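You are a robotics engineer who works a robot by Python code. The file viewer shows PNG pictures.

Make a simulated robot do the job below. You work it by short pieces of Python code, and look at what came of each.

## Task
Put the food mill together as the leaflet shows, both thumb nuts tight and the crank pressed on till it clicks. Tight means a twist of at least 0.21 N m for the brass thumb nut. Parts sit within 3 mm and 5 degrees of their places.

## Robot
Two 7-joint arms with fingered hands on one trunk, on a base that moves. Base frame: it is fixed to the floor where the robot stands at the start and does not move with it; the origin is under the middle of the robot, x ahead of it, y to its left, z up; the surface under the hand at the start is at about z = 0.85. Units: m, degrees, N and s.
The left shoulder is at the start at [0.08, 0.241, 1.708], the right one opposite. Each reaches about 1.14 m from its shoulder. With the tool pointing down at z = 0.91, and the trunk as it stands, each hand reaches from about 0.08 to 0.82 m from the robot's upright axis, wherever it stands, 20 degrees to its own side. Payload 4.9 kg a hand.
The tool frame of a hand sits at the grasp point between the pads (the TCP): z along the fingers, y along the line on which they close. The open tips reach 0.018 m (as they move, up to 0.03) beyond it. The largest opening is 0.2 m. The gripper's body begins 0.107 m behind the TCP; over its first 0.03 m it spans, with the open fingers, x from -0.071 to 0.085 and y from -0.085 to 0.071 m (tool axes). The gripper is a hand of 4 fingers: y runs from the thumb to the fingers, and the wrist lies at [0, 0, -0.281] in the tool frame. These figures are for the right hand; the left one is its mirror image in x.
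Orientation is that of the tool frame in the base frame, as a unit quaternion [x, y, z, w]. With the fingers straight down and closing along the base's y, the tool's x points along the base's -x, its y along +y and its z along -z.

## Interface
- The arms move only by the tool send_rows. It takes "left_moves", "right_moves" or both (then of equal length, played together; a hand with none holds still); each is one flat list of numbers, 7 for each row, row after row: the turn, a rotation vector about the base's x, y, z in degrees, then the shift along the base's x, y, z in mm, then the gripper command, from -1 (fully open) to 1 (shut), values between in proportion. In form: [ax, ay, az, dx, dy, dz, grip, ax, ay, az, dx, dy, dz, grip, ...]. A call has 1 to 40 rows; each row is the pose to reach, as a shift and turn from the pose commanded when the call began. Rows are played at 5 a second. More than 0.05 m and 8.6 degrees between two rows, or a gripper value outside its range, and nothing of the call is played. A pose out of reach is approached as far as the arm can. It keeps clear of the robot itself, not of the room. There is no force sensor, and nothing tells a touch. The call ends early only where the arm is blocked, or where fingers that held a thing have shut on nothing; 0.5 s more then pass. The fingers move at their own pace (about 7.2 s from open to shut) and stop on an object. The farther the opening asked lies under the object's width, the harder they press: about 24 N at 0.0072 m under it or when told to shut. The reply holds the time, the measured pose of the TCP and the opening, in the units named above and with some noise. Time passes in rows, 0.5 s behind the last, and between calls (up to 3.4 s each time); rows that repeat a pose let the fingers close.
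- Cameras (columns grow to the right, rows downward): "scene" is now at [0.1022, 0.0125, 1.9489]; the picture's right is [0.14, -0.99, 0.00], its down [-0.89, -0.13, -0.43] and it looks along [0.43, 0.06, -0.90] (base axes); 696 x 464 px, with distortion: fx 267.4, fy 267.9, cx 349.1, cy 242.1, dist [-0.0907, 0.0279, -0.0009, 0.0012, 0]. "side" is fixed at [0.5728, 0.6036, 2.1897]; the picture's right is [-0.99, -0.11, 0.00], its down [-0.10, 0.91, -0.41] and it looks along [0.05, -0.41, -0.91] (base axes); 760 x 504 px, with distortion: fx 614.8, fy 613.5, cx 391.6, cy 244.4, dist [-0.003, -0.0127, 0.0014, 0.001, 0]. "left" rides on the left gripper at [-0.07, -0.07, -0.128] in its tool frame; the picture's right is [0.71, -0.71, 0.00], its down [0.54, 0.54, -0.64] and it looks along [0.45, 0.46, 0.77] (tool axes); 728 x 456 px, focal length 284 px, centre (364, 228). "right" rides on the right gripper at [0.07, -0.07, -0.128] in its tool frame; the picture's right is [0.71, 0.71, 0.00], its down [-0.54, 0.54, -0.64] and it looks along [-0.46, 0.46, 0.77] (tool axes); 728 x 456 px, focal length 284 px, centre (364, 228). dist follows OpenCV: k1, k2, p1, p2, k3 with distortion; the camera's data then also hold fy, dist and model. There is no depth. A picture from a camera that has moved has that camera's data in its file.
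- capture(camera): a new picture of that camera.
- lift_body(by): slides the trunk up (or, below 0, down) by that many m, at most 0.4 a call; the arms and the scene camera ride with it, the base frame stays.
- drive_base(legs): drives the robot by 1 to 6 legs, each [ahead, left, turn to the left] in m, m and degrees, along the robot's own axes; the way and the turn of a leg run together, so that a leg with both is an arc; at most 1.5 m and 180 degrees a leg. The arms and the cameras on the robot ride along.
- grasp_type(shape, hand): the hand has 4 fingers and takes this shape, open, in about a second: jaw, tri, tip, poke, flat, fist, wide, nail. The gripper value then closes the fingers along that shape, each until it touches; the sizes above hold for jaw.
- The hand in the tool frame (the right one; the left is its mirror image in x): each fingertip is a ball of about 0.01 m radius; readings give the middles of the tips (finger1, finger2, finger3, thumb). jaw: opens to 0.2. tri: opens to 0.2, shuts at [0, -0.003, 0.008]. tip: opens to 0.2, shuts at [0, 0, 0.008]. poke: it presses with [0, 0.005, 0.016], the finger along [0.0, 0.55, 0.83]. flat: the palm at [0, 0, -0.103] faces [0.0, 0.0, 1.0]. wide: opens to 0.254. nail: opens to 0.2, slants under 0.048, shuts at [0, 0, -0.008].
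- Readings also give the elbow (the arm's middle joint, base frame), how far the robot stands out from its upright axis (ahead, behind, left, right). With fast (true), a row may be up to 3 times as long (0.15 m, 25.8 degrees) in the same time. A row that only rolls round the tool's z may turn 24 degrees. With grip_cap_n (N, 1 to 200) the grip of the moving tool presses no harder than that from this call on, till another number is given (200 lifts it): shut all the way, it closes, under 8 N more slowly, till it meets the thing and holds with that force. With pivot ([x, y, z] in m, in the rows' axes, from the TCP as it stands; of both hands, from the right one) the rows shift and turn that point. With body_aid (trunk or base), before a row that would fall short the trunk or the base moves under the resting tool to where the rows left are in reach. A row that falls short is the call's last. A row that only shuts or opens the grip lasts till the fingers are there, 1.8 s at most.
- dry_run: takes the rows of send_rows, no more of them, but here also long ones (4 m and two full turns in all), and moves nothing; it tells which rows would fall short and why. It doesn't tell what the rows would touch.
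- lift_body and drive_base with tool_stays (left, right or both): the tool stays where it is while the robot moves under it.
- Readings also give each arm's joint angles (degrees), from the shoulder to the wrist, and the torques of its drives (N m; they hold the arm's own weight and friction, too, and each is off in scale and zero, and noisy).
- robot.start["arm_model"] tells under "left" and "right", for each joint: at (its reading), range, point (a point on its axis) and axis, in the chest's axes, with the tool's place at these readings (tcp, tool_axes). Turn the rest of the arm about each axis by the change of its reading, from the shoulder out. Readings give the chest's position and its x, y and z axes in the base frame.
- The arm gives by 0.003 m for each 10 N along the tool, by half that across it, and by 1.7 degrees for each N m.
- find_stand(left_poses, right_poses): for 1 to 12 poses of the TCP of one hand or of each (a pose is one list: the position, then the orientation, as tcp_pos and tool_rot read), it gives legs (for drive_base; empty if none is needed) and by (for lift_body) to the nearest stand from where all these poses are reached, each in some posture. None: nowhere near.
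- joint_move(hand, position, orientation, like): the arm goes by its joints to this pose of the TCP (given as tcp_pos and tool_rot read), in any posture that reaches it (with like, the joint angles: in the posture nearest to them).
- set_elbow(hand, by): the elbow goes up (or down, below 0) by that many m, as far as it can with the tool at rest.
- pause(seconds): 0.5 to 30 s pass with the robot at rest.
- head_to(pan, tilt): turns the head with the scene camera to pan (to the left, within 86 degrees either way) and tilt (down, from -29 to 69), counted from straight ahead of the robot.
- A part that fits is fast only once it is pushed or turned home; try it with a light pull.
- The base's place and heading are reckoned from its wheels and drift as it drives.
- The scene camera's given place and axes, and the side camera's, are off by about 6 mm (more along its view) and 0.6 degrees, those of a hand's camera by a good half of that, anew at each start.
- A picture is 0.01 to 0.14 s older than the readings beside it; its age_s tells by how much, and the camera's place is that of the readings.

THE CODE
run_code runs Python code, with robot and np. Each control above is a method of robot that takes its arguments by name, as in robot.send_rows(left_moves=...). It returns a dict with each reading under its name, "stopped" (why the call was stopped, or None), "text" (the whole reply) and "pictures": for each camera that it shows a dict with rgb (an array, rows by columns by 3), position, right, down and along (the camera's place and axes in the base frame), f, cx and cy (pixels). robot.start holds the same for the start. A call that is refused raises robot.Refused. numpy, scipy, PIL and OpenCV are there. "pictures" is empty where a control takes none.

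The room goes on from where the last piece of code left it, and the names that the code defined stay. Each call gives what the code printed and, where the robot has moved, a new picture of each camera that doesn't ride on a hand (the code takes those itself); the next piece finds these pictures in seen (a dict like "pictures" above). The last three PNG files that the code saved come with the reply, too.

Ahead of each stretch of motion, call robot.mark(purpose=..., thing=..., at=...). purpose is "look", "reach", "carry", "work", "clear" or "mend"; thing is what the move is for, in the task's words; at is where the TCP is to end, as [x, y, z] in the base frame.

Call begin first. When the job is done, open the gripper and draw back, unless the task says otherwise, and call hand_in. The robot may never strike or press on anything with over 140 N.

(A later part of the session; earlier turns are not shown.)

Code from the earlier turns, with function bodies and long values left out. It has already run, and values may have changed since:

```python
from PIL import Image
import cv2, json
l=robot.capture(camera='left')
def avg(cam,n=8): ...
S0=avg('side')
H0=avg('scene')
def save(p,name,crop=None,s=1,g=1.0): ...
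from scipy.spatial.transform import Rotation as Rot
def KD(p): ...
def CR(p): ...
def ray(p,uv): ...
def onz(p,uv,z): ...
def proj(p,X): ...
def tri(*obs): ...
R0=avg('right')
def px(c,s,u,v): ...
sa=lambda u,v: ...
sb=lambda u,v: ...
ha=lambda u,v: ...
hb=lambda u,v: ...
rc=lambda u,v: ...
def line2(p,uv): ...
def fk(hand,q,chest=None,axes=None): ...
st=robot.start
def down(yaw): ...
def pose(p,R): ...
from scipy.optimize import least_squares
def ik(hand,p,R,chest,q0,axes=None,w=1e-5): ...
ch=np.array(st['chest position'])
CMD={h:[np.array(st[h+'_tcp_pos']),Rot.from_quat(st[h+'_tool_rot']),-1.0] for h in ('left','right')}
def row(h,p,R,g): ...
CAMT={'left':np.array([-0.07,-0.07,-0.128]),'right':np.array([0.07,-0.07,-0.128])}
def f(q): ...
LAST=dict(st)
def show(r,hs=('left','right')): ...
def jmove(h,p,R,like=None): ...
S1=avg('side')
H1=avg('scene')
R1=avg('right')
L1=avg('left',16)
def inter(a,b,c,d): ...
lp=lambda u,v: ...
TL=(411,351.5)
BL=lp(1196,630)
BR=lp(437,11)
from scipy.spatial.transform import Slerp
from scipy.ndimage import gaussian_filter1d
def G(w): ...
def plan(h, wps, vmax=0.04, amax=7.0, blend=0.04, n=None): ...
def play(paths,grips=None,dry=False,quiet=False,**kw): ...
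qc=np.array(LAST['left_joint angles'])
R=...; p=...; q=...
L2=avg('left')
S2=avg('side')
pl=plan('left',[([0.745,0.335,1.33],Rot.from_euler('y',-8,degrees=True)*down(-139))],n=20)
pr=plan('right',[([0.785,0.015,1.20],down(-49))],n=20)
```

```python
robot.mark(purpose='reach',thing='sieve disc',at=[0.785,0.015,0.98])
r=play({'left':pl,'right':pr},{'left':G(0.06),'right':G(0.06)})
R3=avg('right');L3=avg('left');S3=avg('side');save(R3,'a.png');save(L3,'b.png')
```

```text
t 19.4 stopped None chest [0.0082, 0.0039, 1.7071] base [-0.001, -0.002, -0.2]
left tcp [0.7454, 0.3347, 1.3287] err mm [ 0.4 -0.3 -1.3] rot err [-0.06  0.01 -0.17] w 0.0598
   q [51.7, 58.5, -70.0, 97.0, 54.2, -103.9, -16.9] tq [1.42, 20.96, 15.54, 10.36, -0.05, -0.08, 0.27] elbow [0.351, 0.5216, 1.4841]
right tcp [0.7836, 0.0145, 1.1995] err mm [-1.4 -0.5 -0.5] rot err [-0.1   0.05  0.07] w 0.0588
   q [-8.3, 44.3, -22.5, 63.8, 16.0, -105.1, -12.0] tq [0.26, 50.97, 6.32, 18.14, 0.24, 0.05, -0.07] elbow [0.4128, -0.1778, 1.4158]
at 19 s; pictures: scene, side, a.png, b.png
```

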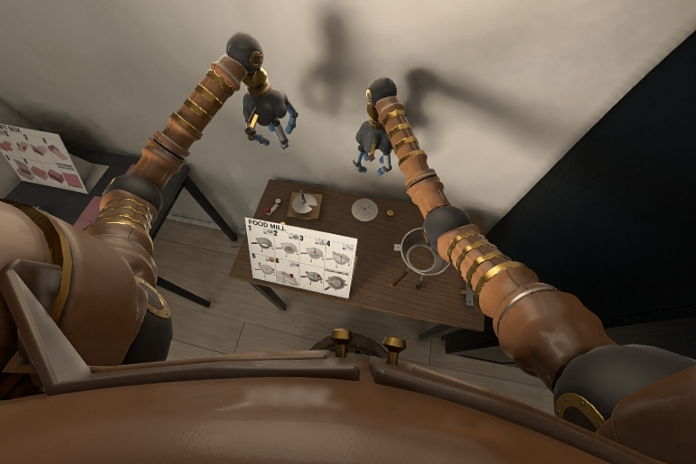

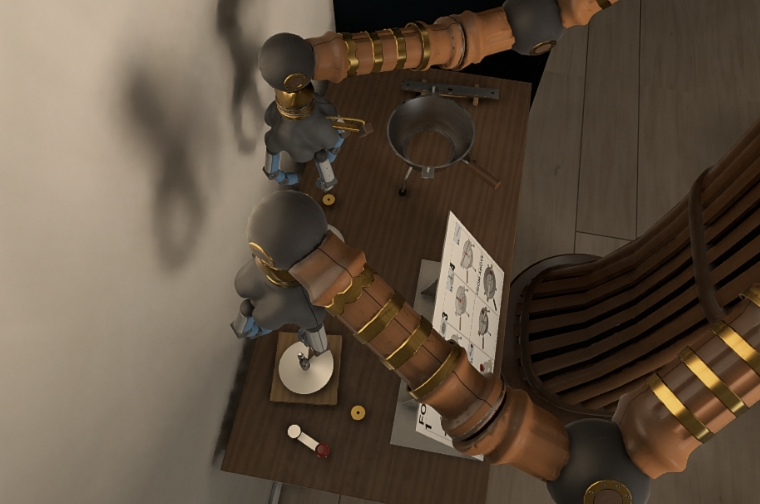

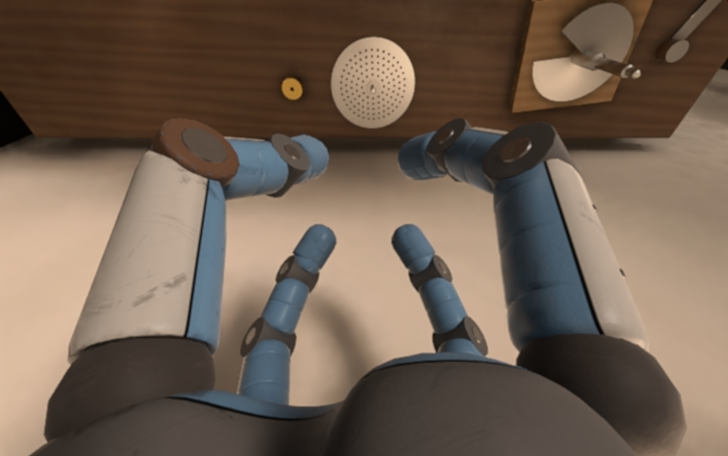

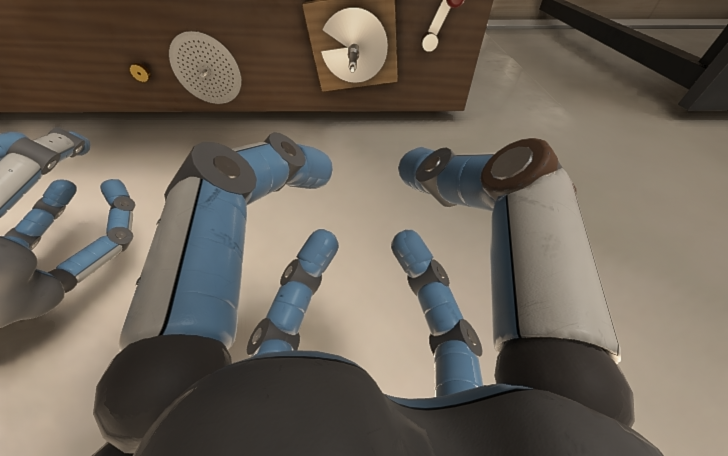

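```python
FT3={h:np.array(LAST[h+'_fingertips']) for h in ('left','right')}
def lift(by,**kw):
    r=robot.lift_body(by=by,**kw)
    for h in CMD:
        if kw.get('tool_stays') not in (h,'both'): CMD[h][0]=CMD[h][0]+[0,0,by]
    show(r);return r
r=lift(-0.22)
def avg(cam,n=8):
    rs=[robot.capture(camera=cam) for _ in range(n)];ps=[r['pictures'][cam] for r in rs]
    p=dict(ps[-1]); p['rgb']=np.mean([q['rgb'].astype(np.float32) for q in ps],0);p['cam']=cam
    for k in ('position','right','down','along'): p[k]=np.mean([q[k] for q in ps],0)
    p['sd']=np.std([q['position'] for q in ps],0);p['keys']=list(rs[-1].keys())
    p['last']=dict(LAST)
    return p
R4=avg('right');L4=avg('left');S4=avg('side');H4=avg('scene');save(R4,'a.png',None,2);save(L4,'b.png',None,2);print(R4['sd'],R4['keys'],FT3)
```

```text
t 22.6 stopped None chest [0.0089, 0.003, 1.4882] base [-0.001, -0.002, -0.2]
left tcp [0.7442, 0.3351, 1.1096] err mm [-0.8  0.1 -0.4] rot err [ 0.04  0.05 -0.17] w 0.0598
   q [51.7, 58.7, -70.1, 96.9, 54.4, -103.7, -16.7] tq [1.5, 20.01, 15.85, 10.1, -0.11, 0.01, 0.26] elbow [0.3529, 0.525, 1.2684]
right tcp [0.7832, 0.0141, 0.98] err mm [-1.8 -0.9  0. ] rot err [-0.06  0.15  0.07] w 0.0588
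   q [-8.1, 44.5, -22.7, 63.7, 16.2, -105.1, -11.9] tq [-0.28, 51.18, 6.13, 18.24, 0.15, 0.13, -0.1] elbow [0.4161, -0.1771, 1.1948]
[0. 0. 0.] ['stopped', 'text', 'taken', 'pictures'] {'left': array([[-0.0389,  0.0004,  0.0083],
       [ 0.0002,  0.0398,  0.0073],
       [ 0.0394, -0.0004,  0.0076],
       [ 0.0002, -0.0399,  0.0078]]), 'right': array([[ 0.0389, -0.0001,  0.0088],
       [-0.0002,  0.0395,  0.007 ],
       [-0.0389,  0.0006,  0.0083],
       [ 0.    , -0.0399,  0.0087]])}
at 23 s; pictures: scene, side, a.png, b.png
```

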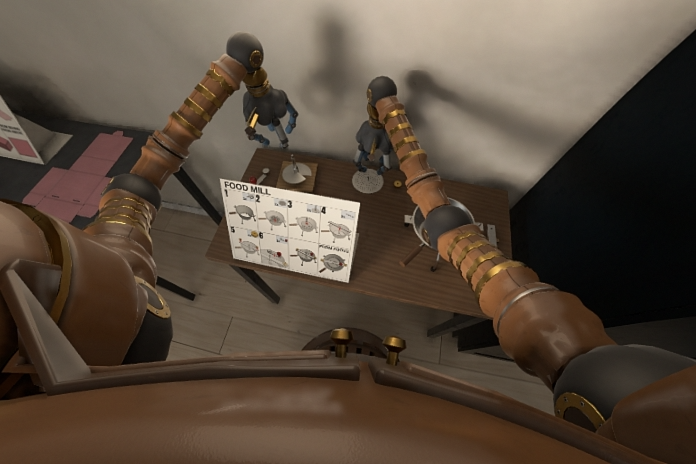

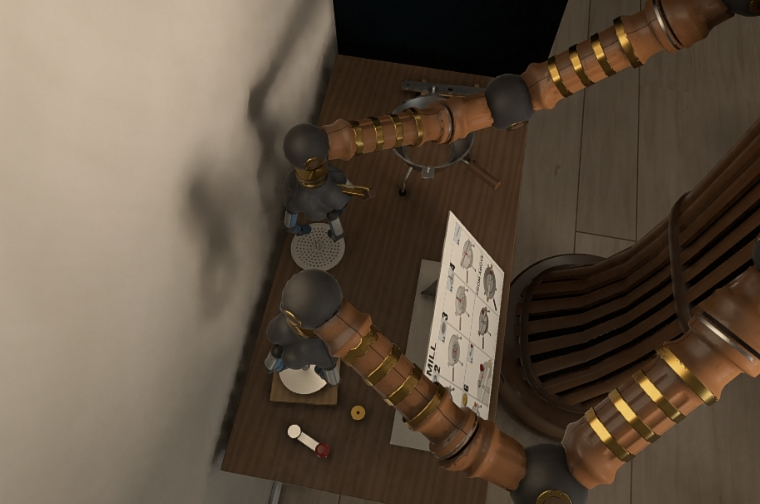

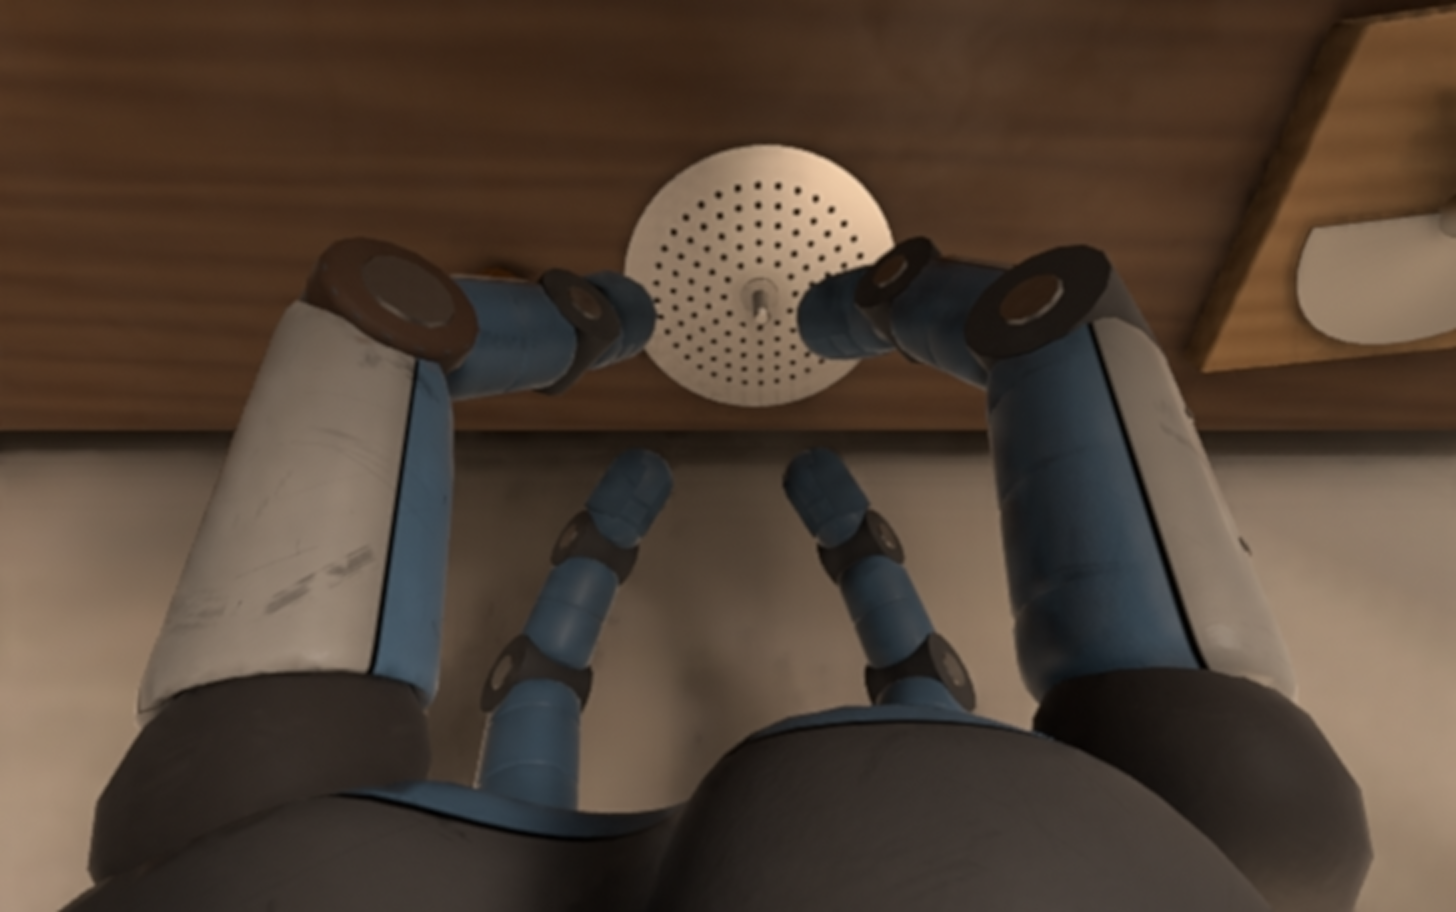

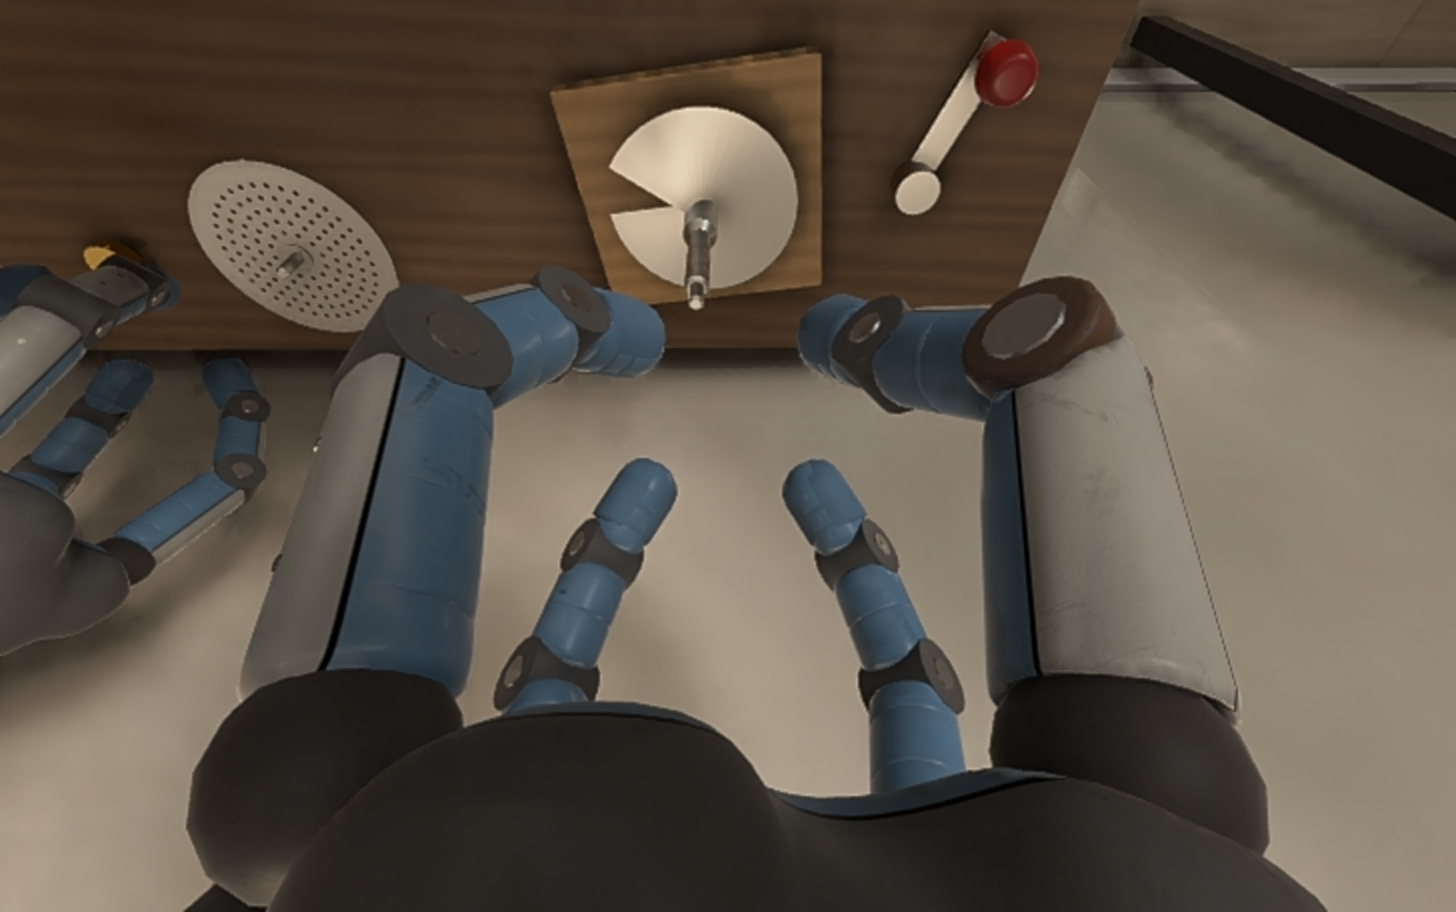

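```python
def camtool(p,pos,quat):
    R=Rot.from_quat(quat);return R.inv().apply(np.array(p['position'])-pos),R.inv().apply(CR(p)).ravel()
print(camtool(R0,st['right_tcp_pos'],st['right_tool_rot']))
print(camtool(R4,LAST['right_tcp_pos'],LAST['right_tool_rot']))
print(camtool(l['pictures']['left'],st['left_tcp_pos'],st['left_tool_rot']))
print(camtool(L4,LAST['left_tcp_pos'],LAST['left_tool_rot']))
print(R3['position'],R4['position'],L3['position'],L4['position'],R4['f'],L4['f'])
def sheet(items,name,half=20,s=8,cols=5,g=0.75,marks=None):
    tiles=[]
    for i,(p,uv,lab) in enumerate(items):
        M=np.array([[s,0,half*s-s*uv[0]],[0,s,half*s-s*uv[1]]],float)
        im=cv2.warpAffine(np.asarray(p['rgb'],np.float32),M,(2*half*s,2*half*s),flags=cv2.INTER_CUBIC)
        im=np.ascontiguousarray((255*(np.clip(im,0,255)/255)**g).astype(np.uint8));c=half*s
        for a,b in (((c-14,c),(c-5,c)),((c+5,c),(c+14,c)),((c,c-14),(c,c-5)),((c,c+5),(c,c+14))): cv2.line(im,a,b,(0,255,0),1)
        cv2.putText(im,lab,(3,14),cv2.FONT_HERSHEY_SIMPLEX,0.45,(0,255,255),1);cv2.rectangle(im,(0,0),(2*c-1,2*c-1),(0,0,0),1);tiles.append(im)
    while len(tiles)%cols: tiles.append(np.zeros_like(tiles[0]))
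    Image.fromarray(np.vstack([np.hstack(tiles[i:i+cols]) for i in range(0,len(tiles),cols)])).save(name)
save(R4,'a.png',(340,120,420,180),14,1.0);save(L4,'b.png',(300,80,400,165),11,0.8);save(L4,'c.png',(115,105,175,155),16,1)
```

```text
(array([ 0.0709, -0.0683, -0.1282]), array([ 0.7071,  0.7071,  0.0009, -0.5413,  0.5421, -0.6428, -0.455 ,  0.454 ,  0.7661]))
(array([ 0.0707, -0.0696, -0.13  ]), array([ 0.7073,  0.7069, -0.0007, -0.5413,  0.541 , -0.6436, -0.4546,  0.4556,  0.7653]))
(array([-0.0696, -0.069 , -0.1284]), array([ 0.7075, -0.7067,  0.0009,  0.5418,  0.5416, -0.6428,  0.4538,  0.4552,  0.7661]))
(array([-0.0703, -0.0698, -0.1285]), array([ 0.7075, -0.7067, -0.0005,  0.5423,  0.5434, -0.6408,  0.4532,  0.4531,  0.7677]))
[0.6872 0.0223 1.3277] [0.6846 0.0218 1.1103] [0.63   0.3425 1.4438] [0.6286 0.3419 1.2232] 284.4 284.4
at 23 s; pictures: a.png, b.png, c.png
```

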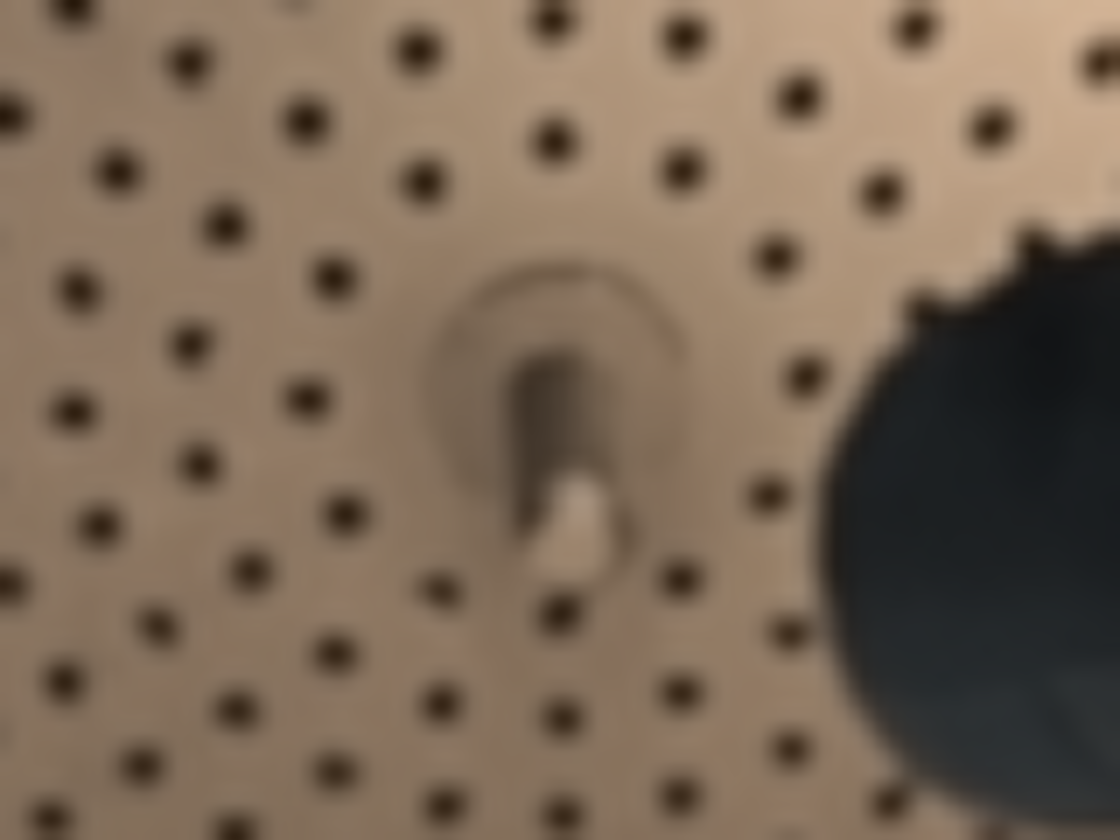

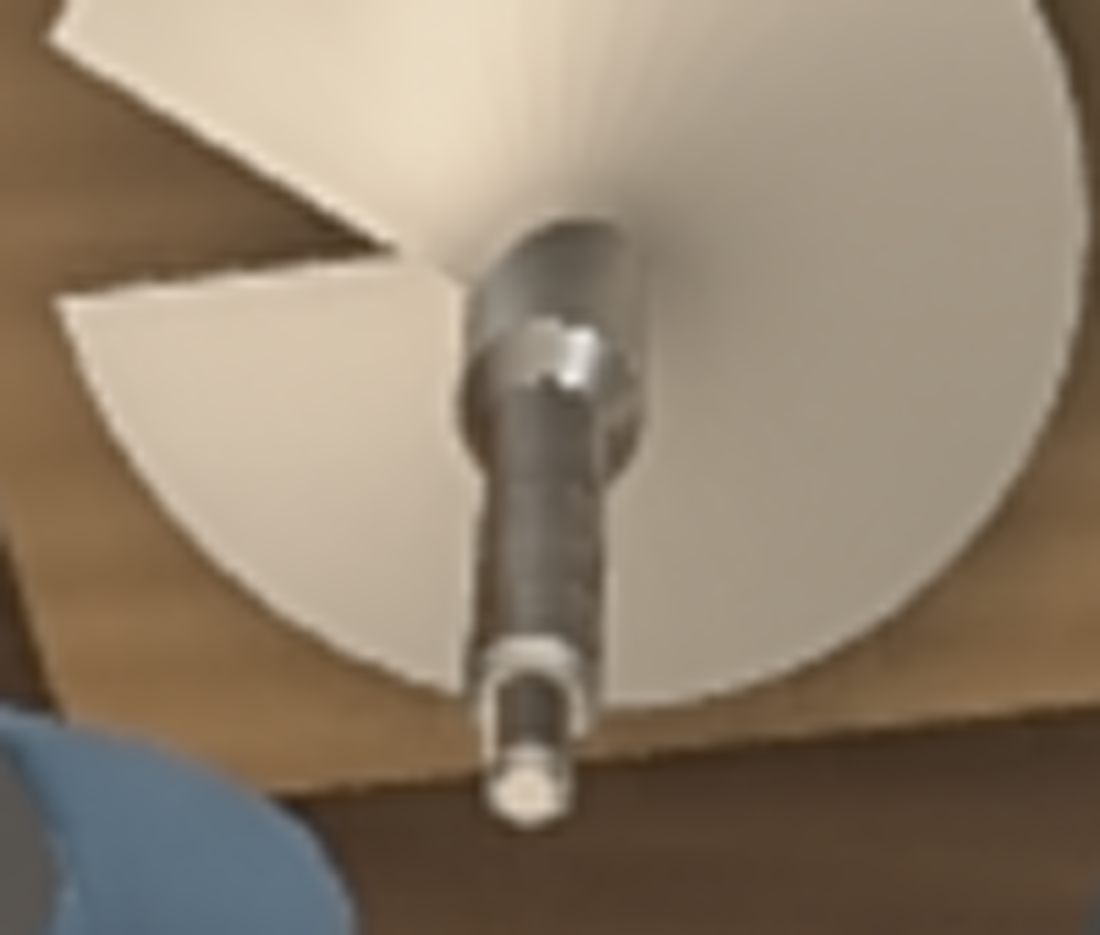

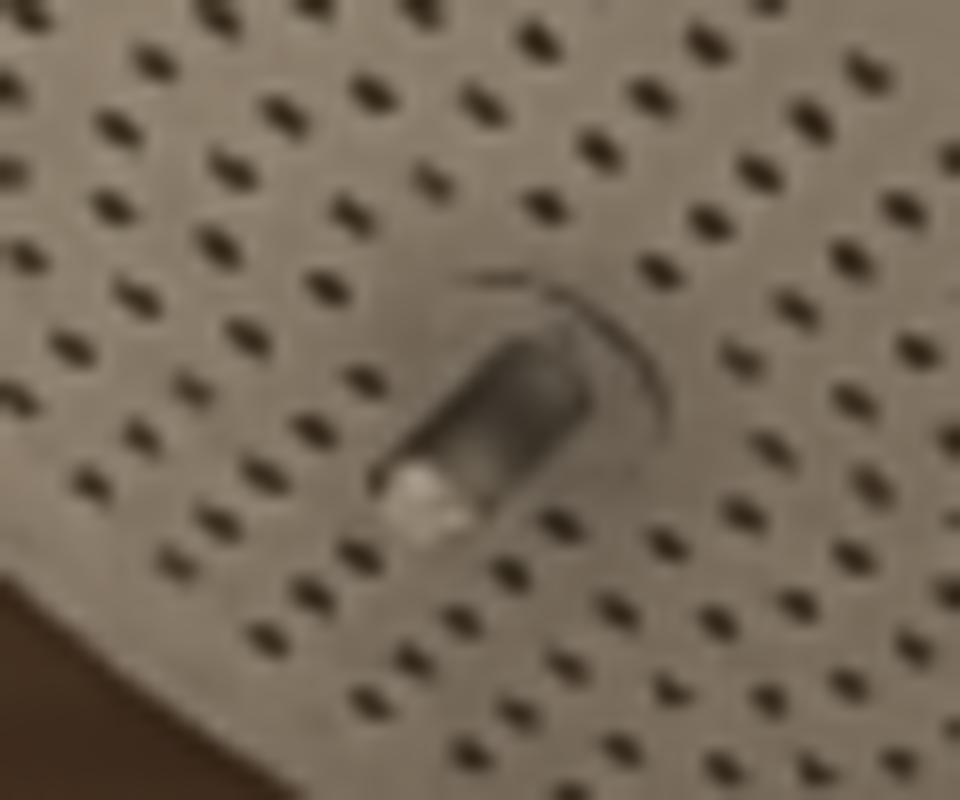

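```python
for p,c in ((S0,'side'),(H0,'scene'),(R0,'right'),(R1,'right'),(L1,'left'),(L2,'left'),(L3,'left'),(R3,'right'),(S1,'side'),(S2,'side'),(S3,'side'),(H1,'scene')): p['cam']=c
PIC=dict(S0=S0,H0=H0,R0=R0,L1=L1,L2=L2,L3=L3,R3=R3,L4=L4,R4=R4,H4=H4)
OBS={
'nut1':dict(S0=px((280,185),10,488,146),H0=hb(1081,302)[1],R0=rc(168,489)[1],R3=(291.5,89),L3=(139,73),L2=(228.5,67),H4=(398,183.5)),
'pin':dict(S0=px((280,185),10,368,579),R4=px((340,120),14,572,550),L4=px((115,105),16,420,510),R3=(372,89),L3=(203,74.5)),
'shaft':dict(S0=sb(240,235)[1],R0=rc(617,945)[1],L4=px((300,80),11,528,795),R3=(636,74),L3=(352,70.5),L2=(382,100.5)),
'hub':dict(S0=sb(205,697)[1],H0=hb(185,206)[1],R0=rc(641,895)[1],L4=(458.7,96),R3=(678,50.5),L3=(429.5,42.5),L2=(474.5,63)),
'tipA':dict(S0=sb(300,149)[1],L4=px((300,80),11,52,297),R3=(533,61.5),L3=(321,51),L2=(370,63)),
'tipB':dict(S0=sb(390,173)[1],L4=px((300,80),11,47,40),R3=(562,29),L3=(322,29),L2=(366.5,50)),
'b1':dict(S0=sb(116,101)[1],H0=hb(540,155)[1],R0=rc(432,818)[1],R3=(514,112),L3=(321,92),L2=(367,95),R4=(601,185.5)),
'b2':dict(S0=sb(493,123)[1],R0=rc(590,720)[1],L4=(275,46.5),L3=(303,4),L2=(352.5,24),R4=(682,14)),
'b3':dict(S0=sb(461,540)[1],R0=rc(693,815)[1],L4=(410,26.5),L2=(440,13)),
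'b4':dict(S0=sb(60,514)[1],L4=(410.5,142),R3=(611,101),L3=(397,82),L2=(441,93.5)),
'tc':dict(S0=(221,469),H0=(269,179),R3=(670,137),L3=(464.5,110),L2=(513,123.5),H4=(256,148)),
}
def obsheet(names,fn):
    sheet([(PIC[k],uv,f'{n} {k}') for n in names for k,uv in OBS[n].items()],fn,half=10,s=10,cols=7)
obsheet(['nut1','pin','shaft','hub'],'a.png');obsheet(['tipA','tipB','b1','b2','b3','b4','tc'],'b.png')
```

```text
at 23 s; pictures: a.png, b.png
```

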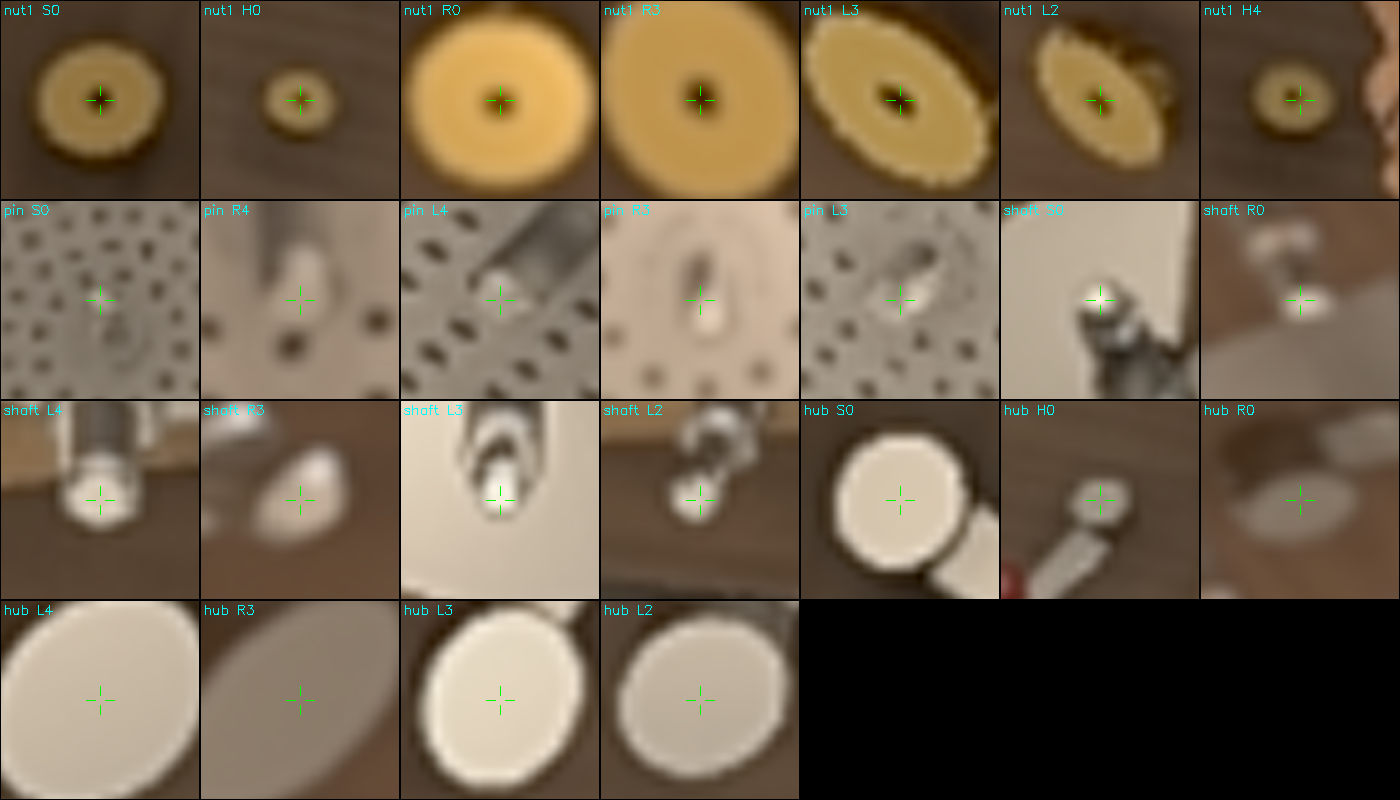

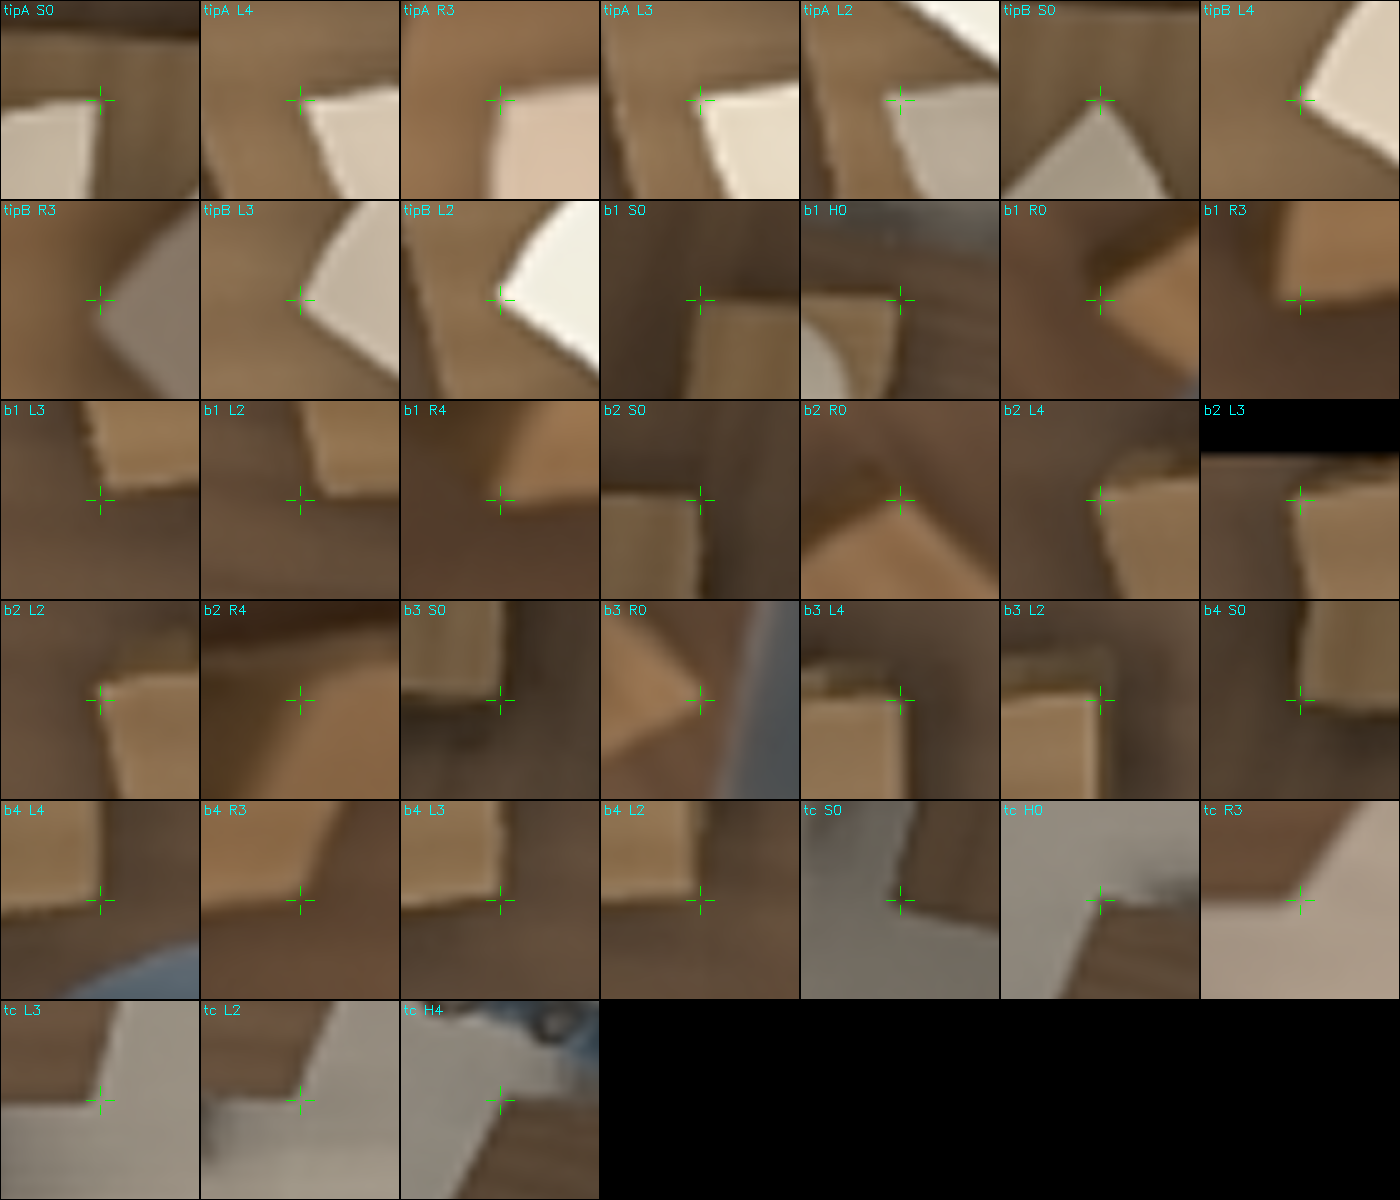

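```python
def adj(n,k,du,dv): OBS[n][k]=(OBS[n][k][0]+du,OBS[n][k][1]+dv)
for a in [('nut1','H4',-.6,-.2),('nut1','L3',-.3,0),('pin','R3',.7,1.6),('pin','L3',-.5,.5),('shaft','R3',-.3,.6),('shaft','L2',-.4,0),('shaft','R0',.4,.4),('hub','R0',-.2,.6),('hub','L3',.2,-.4),('hub','L2',.2,-.3),('tipA','L2',-1.6,-.7),('tipA','L3',-.4,-.5),('tipA','R3',0,-.5),('tipB','R3',-.8,1.6),('b1','R3',-2.2,.6),('b1','L3',.6,-1),('b1','L2',2.4,-.4),('b1','R4',-.5,.6),('b2','L2',-.3,-1.3),('b2','L4',0,-.8),('b2','L3',-.6,-.2),('b2','S0',0,-.4),('b3','L4',.4,-.5),('b3','L2',0,-.8),('b4','R3',0,-.7),('b4','L3',.3,-.3),('b4','L2',-.4,-.5),('tc','S0',-1,.6),('tc','L3',-.4,.5),('tc','R3',-.5,.3)]: adj(*a)
del OBS['b2']['R4']
OBS['lTL']=dict(S0=(415.7,430.2),H0=(244.7,216.4),L1=TL,H4=(219.5,177.5))
OBS['lBR']=dict(S0=(504,271.6),H0=(348.3,297.8),L1=BR,H4=(349.3,282.5))
OBS['lTR']=dict(S0=(449.6,209.6),H0=(357.4,238.2),H4=(360,202.5))
OBS['lBL']=dict(S1=(483.5,460.5),H0=(253,277.5),L1=BL,H4=(233,257));PIC['S1']=S1
OBS['tab1']=dict(S0=sa(364,790)[1],H0=ha(127,440)[1],R0=rc(582,201)[1])
OBS['tab2']=dict(S0=sa(444,793)[1],H0=ha(124,497)[1],R0=rc(658,130)[1])
OBS['studL']=dict(S0=sa(410,718)[1],H0=ha(168,457)[1],R0=rc(614,135)[1])
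OBS['studR']=dict(S0=sa(446,152)[1],H0=ha(678,512)[1])
CAMS=['left','right','scene','side'];CAL={c:np.zeros(6) for c in CAMS};PD={}
def cor(p,d=None,e=None):
    # camera with mount correction d (mm, deg in camera axes) and per-picture correction e
    if p.get('done'): return p
    d=CAL[p['cam']] if d is None else d
    if e is not None: d=d+e
    M=CR(p);q=dict(p);q['position']=np.array(p['position'])+M.T@d[:3]/1000
    M2=Rot.from_rotvec(np.radians(d[3:])).as_matrix().T@M
    q['right'],q['down'],q['along']=M2;q['done']=True;return q
def toolcam(h):
    s=1 if h=='right' else -1;a=np.radians(40);r=np.sqrt(.5)
    return dict(position=CAMT[h],right=[r,s*r,0],down=[-s*r*np.cos(a),r*np.cos(a),-np.sin(a)],along=[-s*r*np.sin(a),r*np.sin(a),np.cos(a)],f=284.4,cx=364.,cy=228.,cam=h)
TOBS=[];PTS={}
def ba(verbose=True):
    names=[n for n in OBS if len(OBS[n])>1];keys=sorted({k for n in names for k in OBS[n]})
    X0=np.array([tri(*[(cor(PIC[k]),uv) for k,uv in OBS[n].items()])[0] for n in names])
    by={k:[(i,OBS[n][k]) for i,n in enumerate(names) if k in OBS[n]] for k in keys}
    def un(x): return x[:24].reshape(4,6),x[24:24+6*len(keys)].reshape(-1,6),X0+x[24+6*len(keys):].reshape(-1,3)/1000
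    def f(x):
        c,e,X=un(x);res=[]
        for j,k in enumerate(keys):
            p=cor(PIC[k],c[CAMS.index(PIC[k]['cam'])],e[j]);I=[i for i,_ in by[k]]
            res.append(((proj(p,X[I])-np.array([u for _,u in by[k]]))/0.4).ravel())
        for h,Xt,uv,sg in TOBS: res.append((proj(cor(toolcam(h),c[CAMS.index(h)]),Xt)[0]-uv)/sg)
        for j,k in enumerate(keys): res.append(e[j]/(np.array([.5,.5,.5,.08,.08,.08])*(0.01 if PIC[k]['cam']=='side' else 1)))
        res.append((c/np.array([[2.5,2.5,3.5,.3,.3,.3]]*2+[[5,5,9,.6,.6,.6]]*2)).ravel())
        return np.concatenate(res)
    s=least_squares(f,np.zeros(24+6*len(keys)+3*len(names)),loss='soft_l1',f_scale=2,max_nfev=30)
    c,e,X=un(s.x);sd=np.sqrt(np.diag(np.linalg.inv(s.jac.T@s.jac)))
    for i,cn in enumerate(CAMS): CAL[cn]=c[i];print(cn,c[i].round(2),'sd',sd[6*i:6*i+6].round(2))
    for j,k in enumerate(keys): PD[k]=e[j]
    for i,n in enumerate(names):
        PTS[n]=X[i]
        if verbose is True or n in (verbose or []): print(n,X[i],sd[24+6*len(keys)+3*i:][:3].round(1),{k:float(np.linalg.norm(proj(cor(PIC[k],None,PD[k]),X[i])[0]-uv).round(1)) for k,uv in OBS[n].items()})
ba()
def draw(p,curves,name,crop=None,s=4,g=0.8):
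    p=cor(p);crop=crop or (0,0,p['rgb'].shape[1],p['rgb'].shape[0])
    im=cv2.resize(np.asarray(p['rgb'],np.float32)[crop[1]:crop[3],crop[0]:crop[2]],None,fx=s,fy=s,interpolation=cv2.INTER_CUBIC)
    im=np.ascontiguousarray((255*(np.clip(im,0,255)/255)**g).astype(np.uint8))
    for c in curves:
        col=(0,255,0)
        if isinstance(c,tuple): c,col=c
        uv=(proj(p,c)-np.array(crop[:2])+.5)*s-.5
        for u in uv:
            if np.all(np.abs(u)<1e4): cv2.circle(im,(int(round(u[0]*16)),int(round(u[1]*16))),18,col,-1,cv2.LINE_AA,4)
    Image.fromarray(im).save(name)
def circ(c,r,n=(0,0,1),N=36):
    n=np.array(n,float);n/=np.linalg.norm(n);a=np.cross(n,[0,1,0.01]);a/=np.linalg.norm(a);b=np.cross(n,a);t=np.linspace(0,2*np.pi,N,endpoint=False)[:,None]
    return np.array(c)+r*(np.cos(t)*a+np.sin(t)*b)
for h,p,fn in (('right',R4,'a.png'),('left',L4,'b.png')):
    tc=cor(toolcam(h));tc['rgb']=p['rgb'];F=(FT3[h]+np.array(LAST[h+'_fingertips']))/2
    draw(tc,[circ(x,0.01,x-tc['position']) for x in F],fn,(280,125,450,275),7)
```

```text
left [-0.78 -0.24 -4.37  0.12 -0.15 -0.18] sd [1.56 1.67 1.94 0.14 0.14 0.15]
right [-0.76  1.32  2.78 -0.08  0.1   0.25] sd [1.41 1.37 1.78 0.13 0.15 0.16]
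scene [ 0.23  1.28 -0.75 -0.23  0.39  0.02] sd [3.18 3.09 3.06 0.17 0.17 0.17]
side [ 0.03 -2.3  17.06 -0.05  0.37  0.19] sd [3.87 3.59 3.37 0.16 0.16 0.16]
nut1 [ 0.7957 -0.0937  0.8649] [1.3 1.1 2. ] {'S0': 0.3, 'H0': 0.2, 'R0': 0.0, 'R3': 0.2, 'L3': 0.2, 'L2': 0.4, 'H4': 0.1}
pin [0.8051 0.0278 0.8729] [1.4 1.2 2.1] {'S0': 0.2, 'R4': 0.0, 'L4': 0.2, 'R3': 0.2, 'L3': 0.6}
shaft [0.782  0.3154 0.9797] [1.6 1.3 1.7] {'S0': 0.7, 'R0': 0.2, 'L4': 0.2, 'R3': 0.2, 'L3': 0.5, 'L2': 0.2}
hub [0.7841 0.4498 0.87  ] [1.9 1.6 2. ] {'S0': 0.4, 'H0': 0.2, 'R0': 0.4, 'L4': 0.2, 'R3': 0.2, 'L3': 0.3, 'L2': 0.2}
tipA [0.7837 0.2561 0.867 ] [1.6 1.3 2. ] {'S0': 0.2, 'L4': 0.1, 'R3': 0.1, 'L3': 0.3, 'L2': 0.2}
tipB [0.7464 0.2677 0.8931] [1.5 1.3 1.9] {'S0': 0.2, 'L4': 0.0, 'R3': 0.1, 'L3': 0.5, 'L2': 0.3}
b1 [0.8538 0.2452 0.8661] [1.6 1.3 1.9] {'S0': 0.1, 'H0': 0.3, 'R0': 0.5, 'R3': 0.4, 'L3': 0.2, 'L2': 0.1, 'R4': 0.2}
b2 [0.7155 0.2385 0.8653] [1.5 1.4 1.9] {'S0': 0.5, 'R0': 0.1, 'L4': 0.4, 'L3': 0.1, 'L2': 0.4}
b3 [0.708  0.3874 0.8647] [1.8 1.5 2.1] {'S0': 0.9, 'R0': 0.4, 'L4': 0.2, 'L2': 0.0}
b4 [0.847  0.3942 0.8641] [1.8 1.5 2. ] {'S0': 0.2, 'L4': 0.2, 'R3': 0.0, 'L3': 0.4, 'L2': 0.1}
tc [0.924  0.5403 0.8466] [2.2 1.8 2.3] {'S0': 0.7, 'H0': 0.0, 'R3': 0.2, 'L3': 0.2, 'L2': 0.2, 'H4': 0.7}
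lTL [0.5441 0.4542 1.1149] [1.9 1.6 1.9] {'S0': 0.2, 'H0': 0.2, 'L1': 0.2, 'H4': 0.3}
lBR [0.3661 0.0437 0.8517] [1.7 1.9 2.7] {'S0': 0.4, 'H0': 0.2, 'L1': 0.2, 'H4': 0.6}
lTR [0.5158 0.0345 1.1129] [1.5 1.5 2.5] {'S0': 0.1, 'H0': 0.0, 'H4': 0.2}
lBL [0.3945 0.4646 0.8574] [2.1 1.9 2.8] {'S1': 0.1, 'H0': 0.7, 'L1': 0.1, 'H4': 0.4}
tab1 [ 0.577  -0.1087  0.9828] [1.3 1.3 2. ] {'S0': 0.2, 'H0': 0.2, 'R0': 0.0}
tab2 [ 0.55   -0.11    0.9833] [1.4 1.4 2. ] {'S0': 0.5, 'H0': 0.2, 'R0': 0.1}
studL [ 0.5642 -0.1255  1.0008] [1.4 1.3 2. ] {'S0': 0.2, 'H0': 0.2, 'R0': 0.0}
studR [ 0.5705 -0.3511  0.9985] [1.8 2.9 4. ] {'S0': 0.2, 'H0': 0.3}
at 23 s; pictures: a.png, b.png
```

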